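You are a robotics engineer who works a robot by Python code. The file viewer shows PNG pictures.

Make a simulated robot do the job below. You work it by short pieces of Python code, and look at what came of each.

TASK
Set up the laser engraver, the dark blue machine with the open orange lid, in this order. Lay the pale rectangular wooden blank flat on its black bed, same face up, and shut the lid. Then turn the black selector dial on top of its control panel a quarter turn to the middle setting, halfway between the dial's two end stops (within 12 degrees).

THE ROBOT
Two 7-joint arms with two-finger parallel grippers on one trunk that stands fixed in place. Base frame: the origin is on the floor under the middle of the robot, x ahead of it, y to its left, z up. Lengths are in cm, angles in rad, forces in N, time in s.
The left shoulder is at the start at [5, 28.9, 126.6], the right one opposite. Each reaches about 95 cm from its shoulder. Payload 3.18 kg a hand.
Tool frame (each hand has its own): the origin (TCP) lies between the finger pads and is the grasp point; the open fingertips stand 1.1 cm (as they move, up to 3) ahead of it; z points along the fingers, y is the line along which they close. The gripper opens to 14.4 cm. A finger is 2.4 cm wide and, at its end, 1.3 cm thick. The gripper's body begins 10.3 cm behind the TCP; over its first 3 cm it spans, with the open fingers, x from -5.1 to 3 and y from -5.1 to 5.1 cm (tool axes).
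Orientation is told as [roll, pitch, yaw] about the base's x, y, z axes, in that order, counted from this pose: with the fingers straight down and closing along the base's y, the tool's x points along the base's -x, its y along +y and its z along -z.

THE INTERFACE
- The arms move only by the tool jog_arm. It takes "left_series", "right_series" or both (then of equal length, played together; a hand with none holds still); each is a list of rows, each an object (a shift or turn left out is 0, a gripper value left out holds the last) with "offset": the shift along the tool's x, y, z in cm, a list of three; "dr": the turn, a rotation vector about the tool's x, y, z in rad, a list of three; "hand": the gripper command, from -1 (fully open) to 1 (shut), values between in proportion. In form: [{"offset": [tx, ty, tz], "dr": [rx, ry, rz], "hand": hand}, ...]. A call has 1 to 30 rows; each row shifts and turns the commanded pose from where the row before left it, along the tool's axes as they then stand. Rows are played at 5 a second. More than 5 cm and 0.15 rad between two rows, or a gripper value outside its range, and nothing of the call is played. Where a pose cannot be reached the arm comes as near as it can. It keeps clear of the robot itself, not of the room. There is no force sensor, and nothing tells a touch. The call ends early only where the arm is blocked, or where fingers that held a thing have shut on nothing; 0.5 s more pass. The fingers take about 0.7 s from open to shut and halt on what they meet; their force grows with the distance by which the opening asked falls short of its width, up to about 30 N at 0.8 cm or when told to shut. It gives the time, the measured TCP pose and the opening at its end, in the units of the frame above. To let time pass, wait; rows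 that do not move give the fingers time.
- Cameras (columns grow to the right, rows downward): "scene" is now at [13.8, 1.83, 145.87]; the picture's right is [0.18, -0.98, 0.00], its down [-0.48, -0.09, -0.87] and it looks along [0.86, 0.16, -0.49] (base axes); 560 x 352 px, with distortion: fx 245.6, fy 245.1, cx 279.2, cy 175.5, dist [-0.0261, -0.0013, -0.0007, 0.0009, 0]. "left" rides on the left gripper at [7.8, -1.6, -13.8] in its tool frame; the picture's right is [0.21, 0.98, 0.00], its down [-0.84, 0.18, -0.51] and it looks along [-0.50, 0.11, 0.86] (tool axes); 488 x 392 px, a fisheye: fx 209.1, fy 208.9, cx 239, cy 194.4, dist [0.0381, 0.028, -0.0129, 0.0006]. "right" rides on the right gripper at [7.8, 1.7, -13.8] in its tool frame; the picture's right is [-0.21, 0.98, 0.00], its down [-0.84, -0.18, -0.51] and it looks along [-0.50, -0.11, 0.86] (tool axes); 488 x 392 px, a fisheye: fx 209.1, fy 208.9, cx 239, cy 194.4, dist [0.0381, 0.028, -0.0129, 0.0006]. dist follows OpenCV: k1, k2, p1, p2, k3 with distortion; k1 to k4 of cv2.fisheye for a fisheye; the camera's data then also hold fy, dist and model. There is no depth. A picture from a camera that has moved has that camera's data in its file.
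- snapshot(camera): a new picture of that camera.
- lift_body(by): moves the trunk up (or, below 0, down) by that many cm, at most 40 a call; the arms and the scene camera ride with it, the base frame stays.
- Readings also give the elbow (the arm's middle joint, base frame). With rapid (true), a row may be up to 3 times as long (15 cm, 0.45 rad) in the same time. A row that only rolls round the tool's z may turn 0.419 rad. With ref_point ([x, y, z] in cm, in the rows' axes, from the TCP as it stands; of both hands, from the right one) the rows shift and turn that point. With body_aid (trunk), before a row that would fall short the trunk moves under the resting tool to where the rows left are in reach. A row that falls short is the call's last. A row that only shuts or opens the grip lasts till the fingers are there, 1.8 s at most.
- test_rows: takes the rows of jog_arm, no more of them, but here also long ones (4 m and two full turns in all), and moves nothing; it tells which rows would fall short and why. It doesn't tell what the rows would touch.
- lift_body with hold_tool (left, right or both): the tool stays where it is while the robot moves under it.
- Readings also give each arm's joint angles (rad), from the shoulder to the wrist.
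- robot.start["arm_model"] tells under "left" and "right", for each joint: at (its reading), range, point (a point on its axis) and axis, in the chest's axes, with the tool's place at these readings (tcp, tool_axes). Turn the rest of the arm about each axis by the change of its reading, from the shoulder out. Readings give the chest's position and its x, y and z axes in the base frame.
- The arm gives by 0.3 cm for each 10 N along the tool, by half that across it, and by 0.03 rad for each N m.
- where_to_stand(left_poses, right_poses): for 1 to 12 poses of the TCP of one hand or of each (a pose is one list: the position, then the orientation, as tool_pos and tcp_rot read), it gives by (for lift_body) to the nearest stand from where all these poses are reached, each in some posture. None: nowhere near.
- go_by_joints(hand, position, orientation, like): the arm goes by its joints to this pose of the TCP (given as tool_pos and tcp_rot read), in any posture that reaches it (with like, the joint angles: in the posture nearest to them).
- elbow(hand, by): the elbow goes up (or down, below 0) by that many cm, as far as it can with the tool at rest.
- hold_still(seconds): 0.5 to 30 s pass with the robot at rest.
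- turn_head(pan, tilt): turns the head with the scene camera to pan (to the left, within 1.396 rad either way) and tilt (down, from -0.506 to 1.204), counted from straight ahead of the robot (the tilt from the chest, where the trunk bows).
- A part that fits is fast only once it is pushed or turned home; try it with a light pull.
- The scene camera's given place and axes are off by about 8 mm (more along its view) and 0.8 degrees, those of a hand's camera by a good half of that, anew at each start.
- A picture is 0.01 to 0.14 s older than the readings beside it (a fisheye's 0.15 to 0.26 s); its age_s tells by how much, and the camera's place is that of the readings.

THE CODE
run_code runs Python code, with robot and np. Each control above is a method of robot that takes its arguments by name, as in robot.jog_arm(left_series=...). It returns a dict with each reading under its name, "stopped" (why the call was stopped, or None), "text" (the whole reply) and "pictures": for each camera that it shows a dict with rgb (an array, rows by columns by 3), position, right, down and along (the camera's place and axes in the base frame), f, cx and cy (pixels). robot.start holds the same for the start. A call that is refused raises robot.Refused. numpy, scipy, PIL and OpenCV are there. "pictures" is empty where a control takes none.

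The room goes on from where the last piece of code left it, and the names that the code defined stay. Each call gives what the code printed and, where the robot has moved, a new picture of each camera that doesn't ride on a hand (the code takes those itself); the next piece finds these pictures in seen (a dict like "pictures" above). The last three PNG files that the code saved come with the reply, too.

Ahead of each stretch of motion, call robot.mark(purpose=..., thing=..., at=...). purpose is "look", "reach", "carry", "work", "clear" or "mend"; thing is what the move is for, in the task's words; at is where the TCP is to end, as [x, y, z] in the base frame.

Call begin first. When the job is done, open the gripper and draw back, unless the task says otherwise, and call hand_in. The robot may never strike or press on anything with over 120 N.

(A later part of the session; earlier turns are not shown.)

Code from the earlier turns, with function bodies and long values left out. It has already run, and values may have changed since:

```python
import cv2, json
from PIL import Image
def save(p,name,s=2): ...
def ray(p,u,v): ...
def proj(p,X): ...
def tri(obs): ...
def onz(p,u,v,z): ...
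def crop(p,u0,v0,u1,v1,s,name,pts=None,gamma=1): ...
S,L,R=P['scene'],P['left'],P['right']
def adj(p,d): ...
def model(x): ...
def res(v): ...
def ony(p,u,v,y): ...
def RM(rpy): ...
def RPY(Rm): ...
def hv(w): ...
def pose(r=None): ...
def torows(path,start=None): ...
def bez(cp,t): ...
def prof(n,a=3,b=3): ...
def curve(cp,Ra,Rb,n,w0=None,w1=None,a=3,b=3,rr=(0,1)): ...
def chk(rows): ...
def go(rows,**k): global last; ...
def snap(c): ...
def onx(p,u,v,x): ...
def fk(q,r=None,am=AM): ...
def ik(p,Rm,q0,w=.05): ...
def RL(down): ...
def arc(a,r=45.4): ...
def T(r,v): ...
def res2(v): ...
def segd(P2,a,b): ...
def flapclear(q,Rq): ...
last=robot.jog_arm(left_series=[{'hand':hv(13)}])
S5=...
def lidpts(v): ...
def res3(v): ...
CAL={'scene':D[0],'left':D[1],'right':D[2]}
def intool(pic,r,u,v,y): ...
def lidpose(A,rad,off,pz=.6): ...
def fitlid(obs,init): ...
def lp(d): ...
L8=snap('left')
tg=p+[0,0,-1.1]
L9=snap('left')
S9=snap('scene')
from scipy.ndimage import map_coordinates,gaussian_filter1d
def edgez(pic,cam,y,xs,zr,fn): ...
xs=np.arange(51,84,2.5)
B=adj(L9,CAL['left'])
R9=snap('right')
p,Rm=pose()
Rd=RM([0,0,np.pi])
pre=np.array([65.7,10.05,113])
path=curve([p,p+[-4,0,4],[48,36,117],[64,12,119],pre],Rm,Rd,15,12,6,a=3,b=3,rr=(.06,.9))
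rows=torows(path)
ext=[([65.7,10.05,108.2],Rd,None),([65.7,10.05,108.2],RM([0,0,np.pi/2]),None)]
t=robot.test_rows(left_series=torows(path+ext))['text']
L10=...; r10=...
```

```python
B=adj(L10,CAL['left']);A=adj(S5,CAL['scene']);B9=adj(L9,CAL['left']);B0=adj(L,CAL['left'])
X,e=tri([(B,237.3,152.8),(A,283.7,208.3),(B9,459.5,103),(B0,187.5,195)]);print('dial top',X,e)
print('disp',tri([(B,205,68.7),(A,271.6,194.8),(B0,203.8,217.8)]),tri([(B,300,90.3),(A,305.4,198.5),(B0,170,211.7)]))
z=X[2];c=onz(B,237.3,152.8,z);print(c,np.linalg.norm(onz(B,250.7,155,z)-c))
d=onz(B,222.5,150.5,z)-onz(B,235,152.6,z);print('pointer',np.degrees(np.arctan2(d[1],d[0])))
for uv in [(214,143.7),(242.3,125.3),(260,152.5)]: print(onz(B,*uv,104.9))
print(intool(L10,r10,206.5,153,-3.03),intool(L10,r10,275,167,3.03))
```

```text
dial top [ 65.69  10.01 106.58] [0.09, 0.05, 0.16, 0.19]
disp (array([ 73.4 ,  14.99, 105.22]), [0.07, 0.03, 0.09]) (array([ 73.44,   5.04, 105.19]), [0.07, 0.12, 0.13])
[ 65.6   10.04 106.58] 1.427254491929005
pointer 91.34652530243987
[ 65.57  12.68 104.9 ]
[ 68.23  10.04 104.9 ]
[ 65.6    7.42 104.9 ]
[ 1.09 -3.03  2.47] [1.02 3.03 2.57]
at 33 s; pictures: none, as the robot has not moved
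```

```python
p,Rm=pose();tg=[65.62,10.03,108.35]
robot.mark(purpose='reach',thing='selector dial',at=tg)
go(torows(curve([p,tg],Rm,Rd,4,6,4.4,a=1,b=2))+[{'hand':hv(2.0)}]);r11=last
L11=snap('left');crop(L11,180,100,310,220,7,'a.png',gamma=.7)
if 2.5<last['left_width']<3.3 and not last['stopped']:
    robot.mark(purpose='work',thing='selector dial',at=tg)
    u=np.diff(np.r_[0,prof(9,2,2)])*np.radians(90.5)
    go([{'dr':[0,0,float(a)]} for a in u]);r12=last
    L12=snap('left');crop(L12,180,100,310,220,7,'b.png',gamma=.7);save(L12,'left.png',2)
```

```text
clock: 34.4
left_tool_pos: [65.87, 10.11, 108.31]
left_tcp_rot: [0.002, -0.004, 3.138]
left_width: 3.07
left_joint angles: [1.689, 0.19, -1.583, 1.019, -2.142, 2.014, 0.157]
left_elbow: [41.06, 32.52, 130.94]
right_tool_pos: [33.74, -28.94, 131.23]
right_tcp_rot: [0.0, 0.0, 0.0]
right_width: 14.36
right_joint angles: [-0.22, 2.292, 0.885, 2.061, -1.36, 2.019, -2.875]
right_elbow: [12.5, -54.49, 151.49]
left joints allow a turn about the tool's z of: [3.142, -3.142]
trunk travel left (down, up): [-34.5, 2.4]
chest position: [2.96, 0.03, 126.47]
chest axes: [[1.0, 0.0, 0.0005], [0.0, 1.0, 0.0], [-0.0005, 0.0, 1.0]]
head pan, tilt: [0.185, 0.51]
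clock: 36.9
left_tool_pos: [65.98, 10.24, 108.39]
left_tcp_rot: [0.0, -0.007, 1.557]
left_width: 3.07
left_joint angles: [1.754, 0.183, -1.716, 1.019, -1.983, 1.918, -1.381]
left_elbow: [40.92, 32.17, 132.77]
right_tool_pos: [33.79, -28.9, 131.23]
right_tcp_rot: [0.0, 0.0, 0.0]
right_width: 14.36
right_joint angles: [-0.22, 2.292, 0.885, 2.063, -1.36, 2.018, -2.873]
right_elbow: [12.66, -54.3, 151.35]
left joints allow a turn about the tool's z of: [1.571, -4.712]
trunk travel left (down, up): [-34.5, 2.4]
chest position: [3.09, 0.06, 126.54]
chest axes: [[1.0, 0.0, 0.0001], [0.0, 1.0, -0.0004], [-0.0001, 0.0004, 1.0]]
head pan, tilt: [0.185, 0.51]
at 37 s; pictures: scene, a.png, b.png, left.png
```

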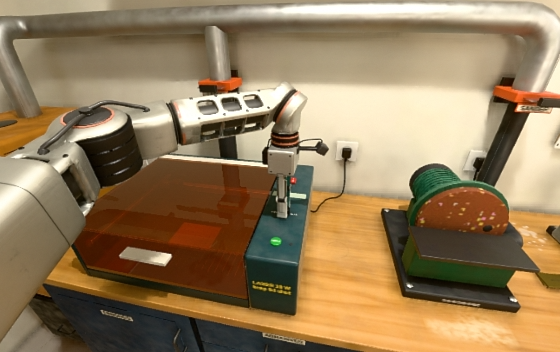

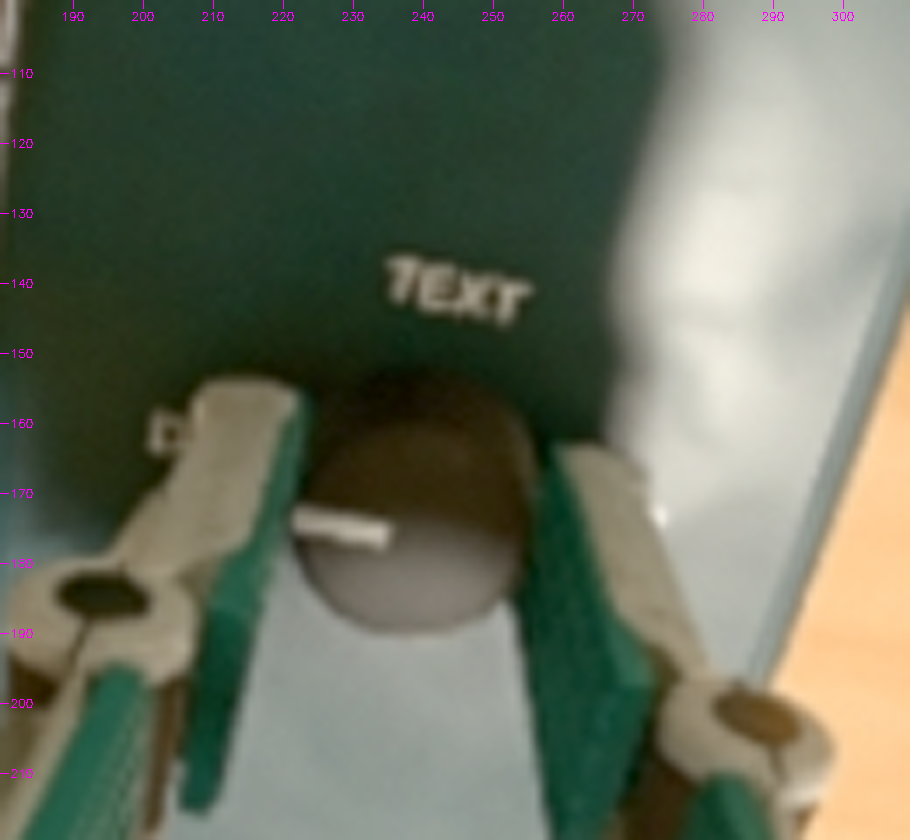

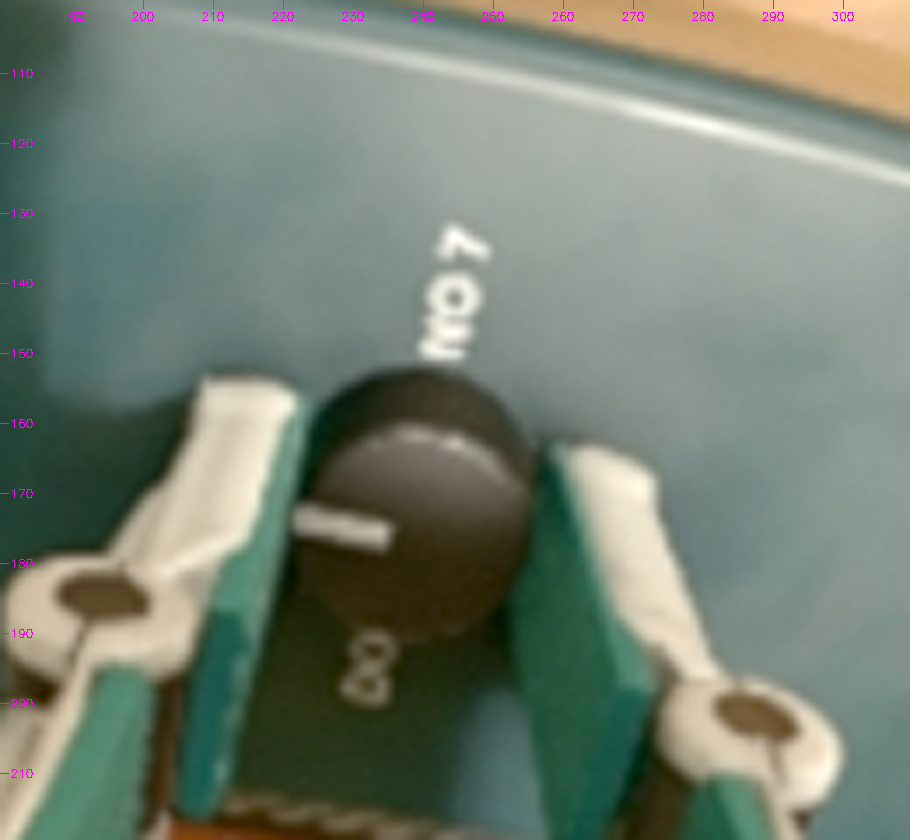

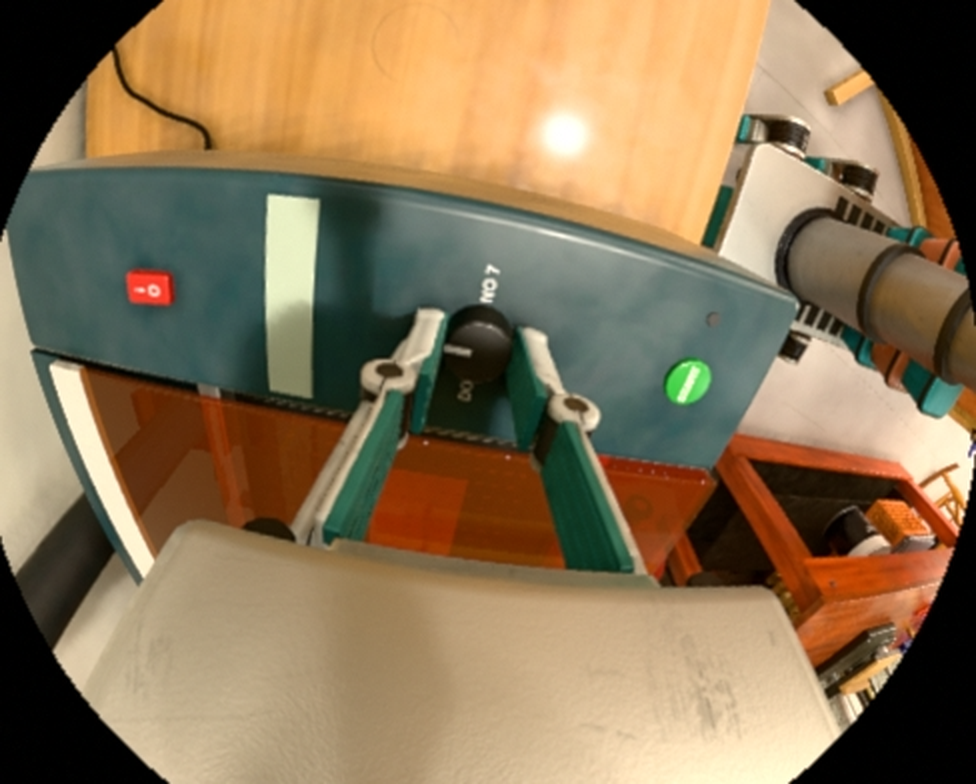

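```python
end=[58,12,122]
robot.mark(purpose='clear',thing='selector dial',at=end)
p,Rm=pose()
go([{'hand':hv(5.5)}]+torows(curve([p,p+[0,0,10],end],Rm,Rm,7,5.5,10,a=2,b=2)));r13=last
L13=snap('left');S13=snap('scene');save(L13,'left.png',2);save(S13,'scene.png',3)
B=adj(L13,CAL['left'])
gx,gy=np.meshgrid(np.linspace(5,-5,600),np.linspace(5,-5,600),indexing='ij')
uv=proj(B,np.stack([65.65+gx.ravel(),10.03+gy.ravel(),np.full(gx.size,106.6)],1)).reshape(600,600,2).astype(np.float32)
top=cv2.remap(L13['rgb'],uv[...,0],uv[...,1],cv2.INTER_CUBIC);Image.fromarray(top).save('a.png')
```

```text
clock: 39.5
left_tool_pos: [57.77, 11.77, 121.86]
left_tcp_rot: [-0.004, 0.001, 1.56]
left_width: 10.0
left_joint angles: [2.007, 0.339, -1.679, 1.33, -1.904, 2.107, -1.307]
left_elbow: [36.89, 38.01, 141.19]
right_tool_pos: [33.74, -28.93, 131.23]
right_tcp_rot: [0.0, 0.0, 0.0]
right_width: 14.42
right_joint angles: [-0.22, 2.292, 0.885, 2.063, -1.36, 2.018, -2.873]
right_elbow: [12.66, -54.3, 151.35]
left joints allow a turn about the tool's z of: [1.571, -4.712]
trunk travel left (down, up): [-34.5, 2.4]
chest position: [3.04, 0.03, 126.54]
chest axes: [[1.0, 0.0, 0.0006], [0.0, 1.0, -0.0001], [-0.0006, 0.0001, 1.0]]
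head pan, tilt: [0.185, 0.51]
at 40 s; pictures: scene, left.png, scene.png, a.png
```

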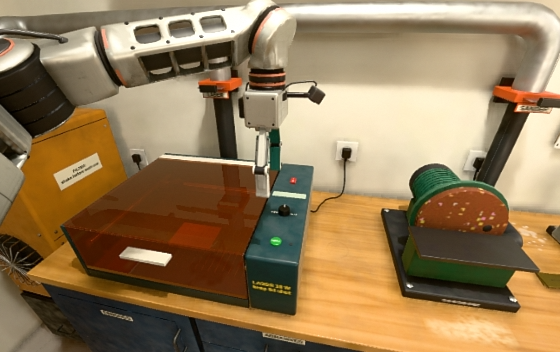

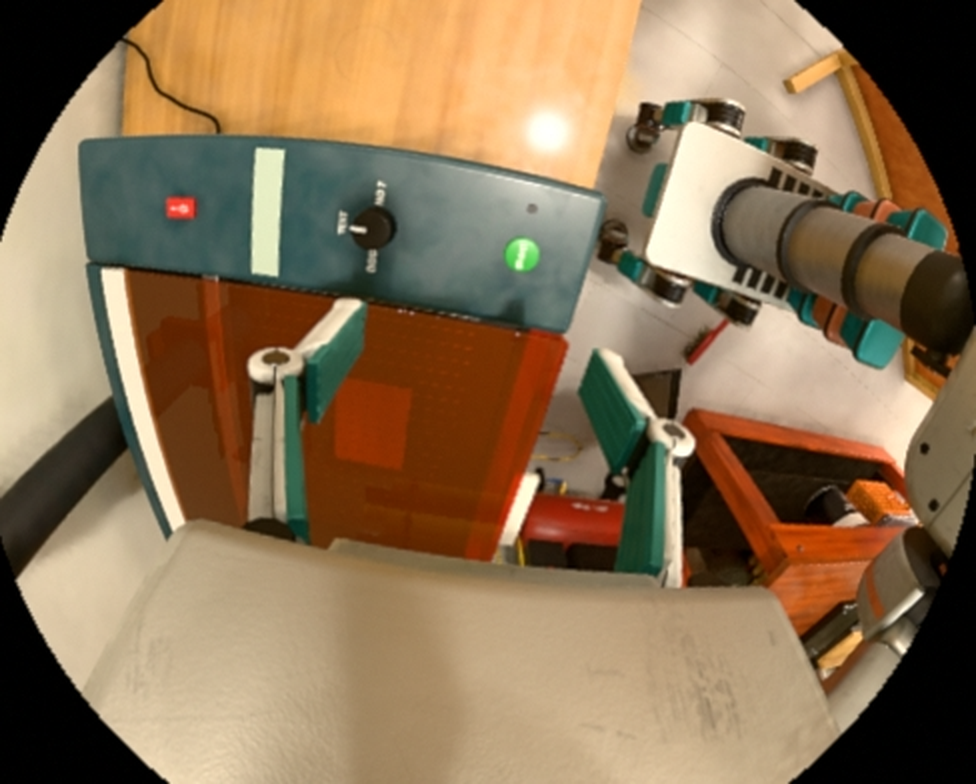

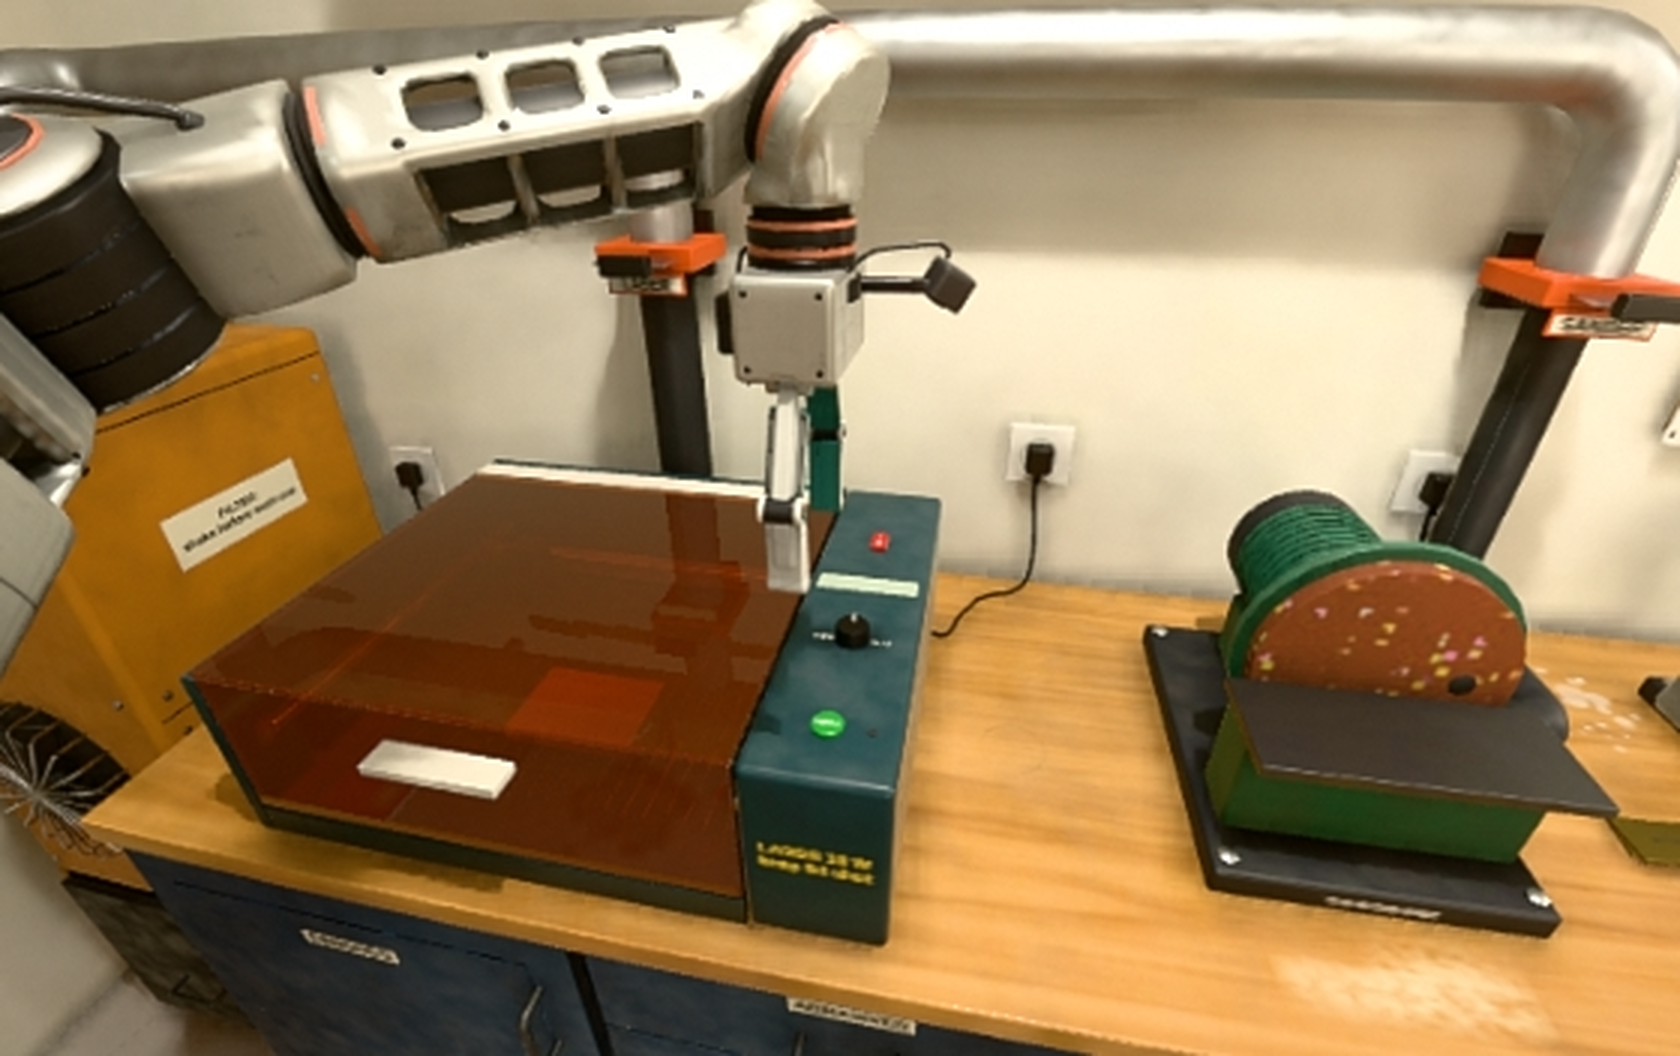

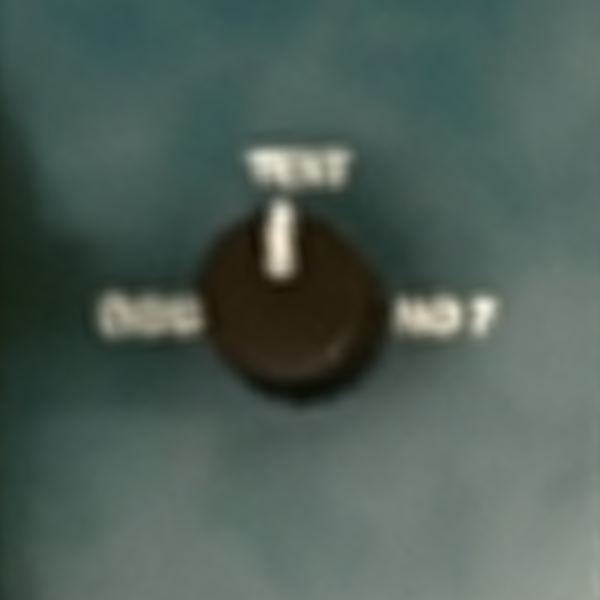

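Request:
hand_in()

```text
Handed in.
```

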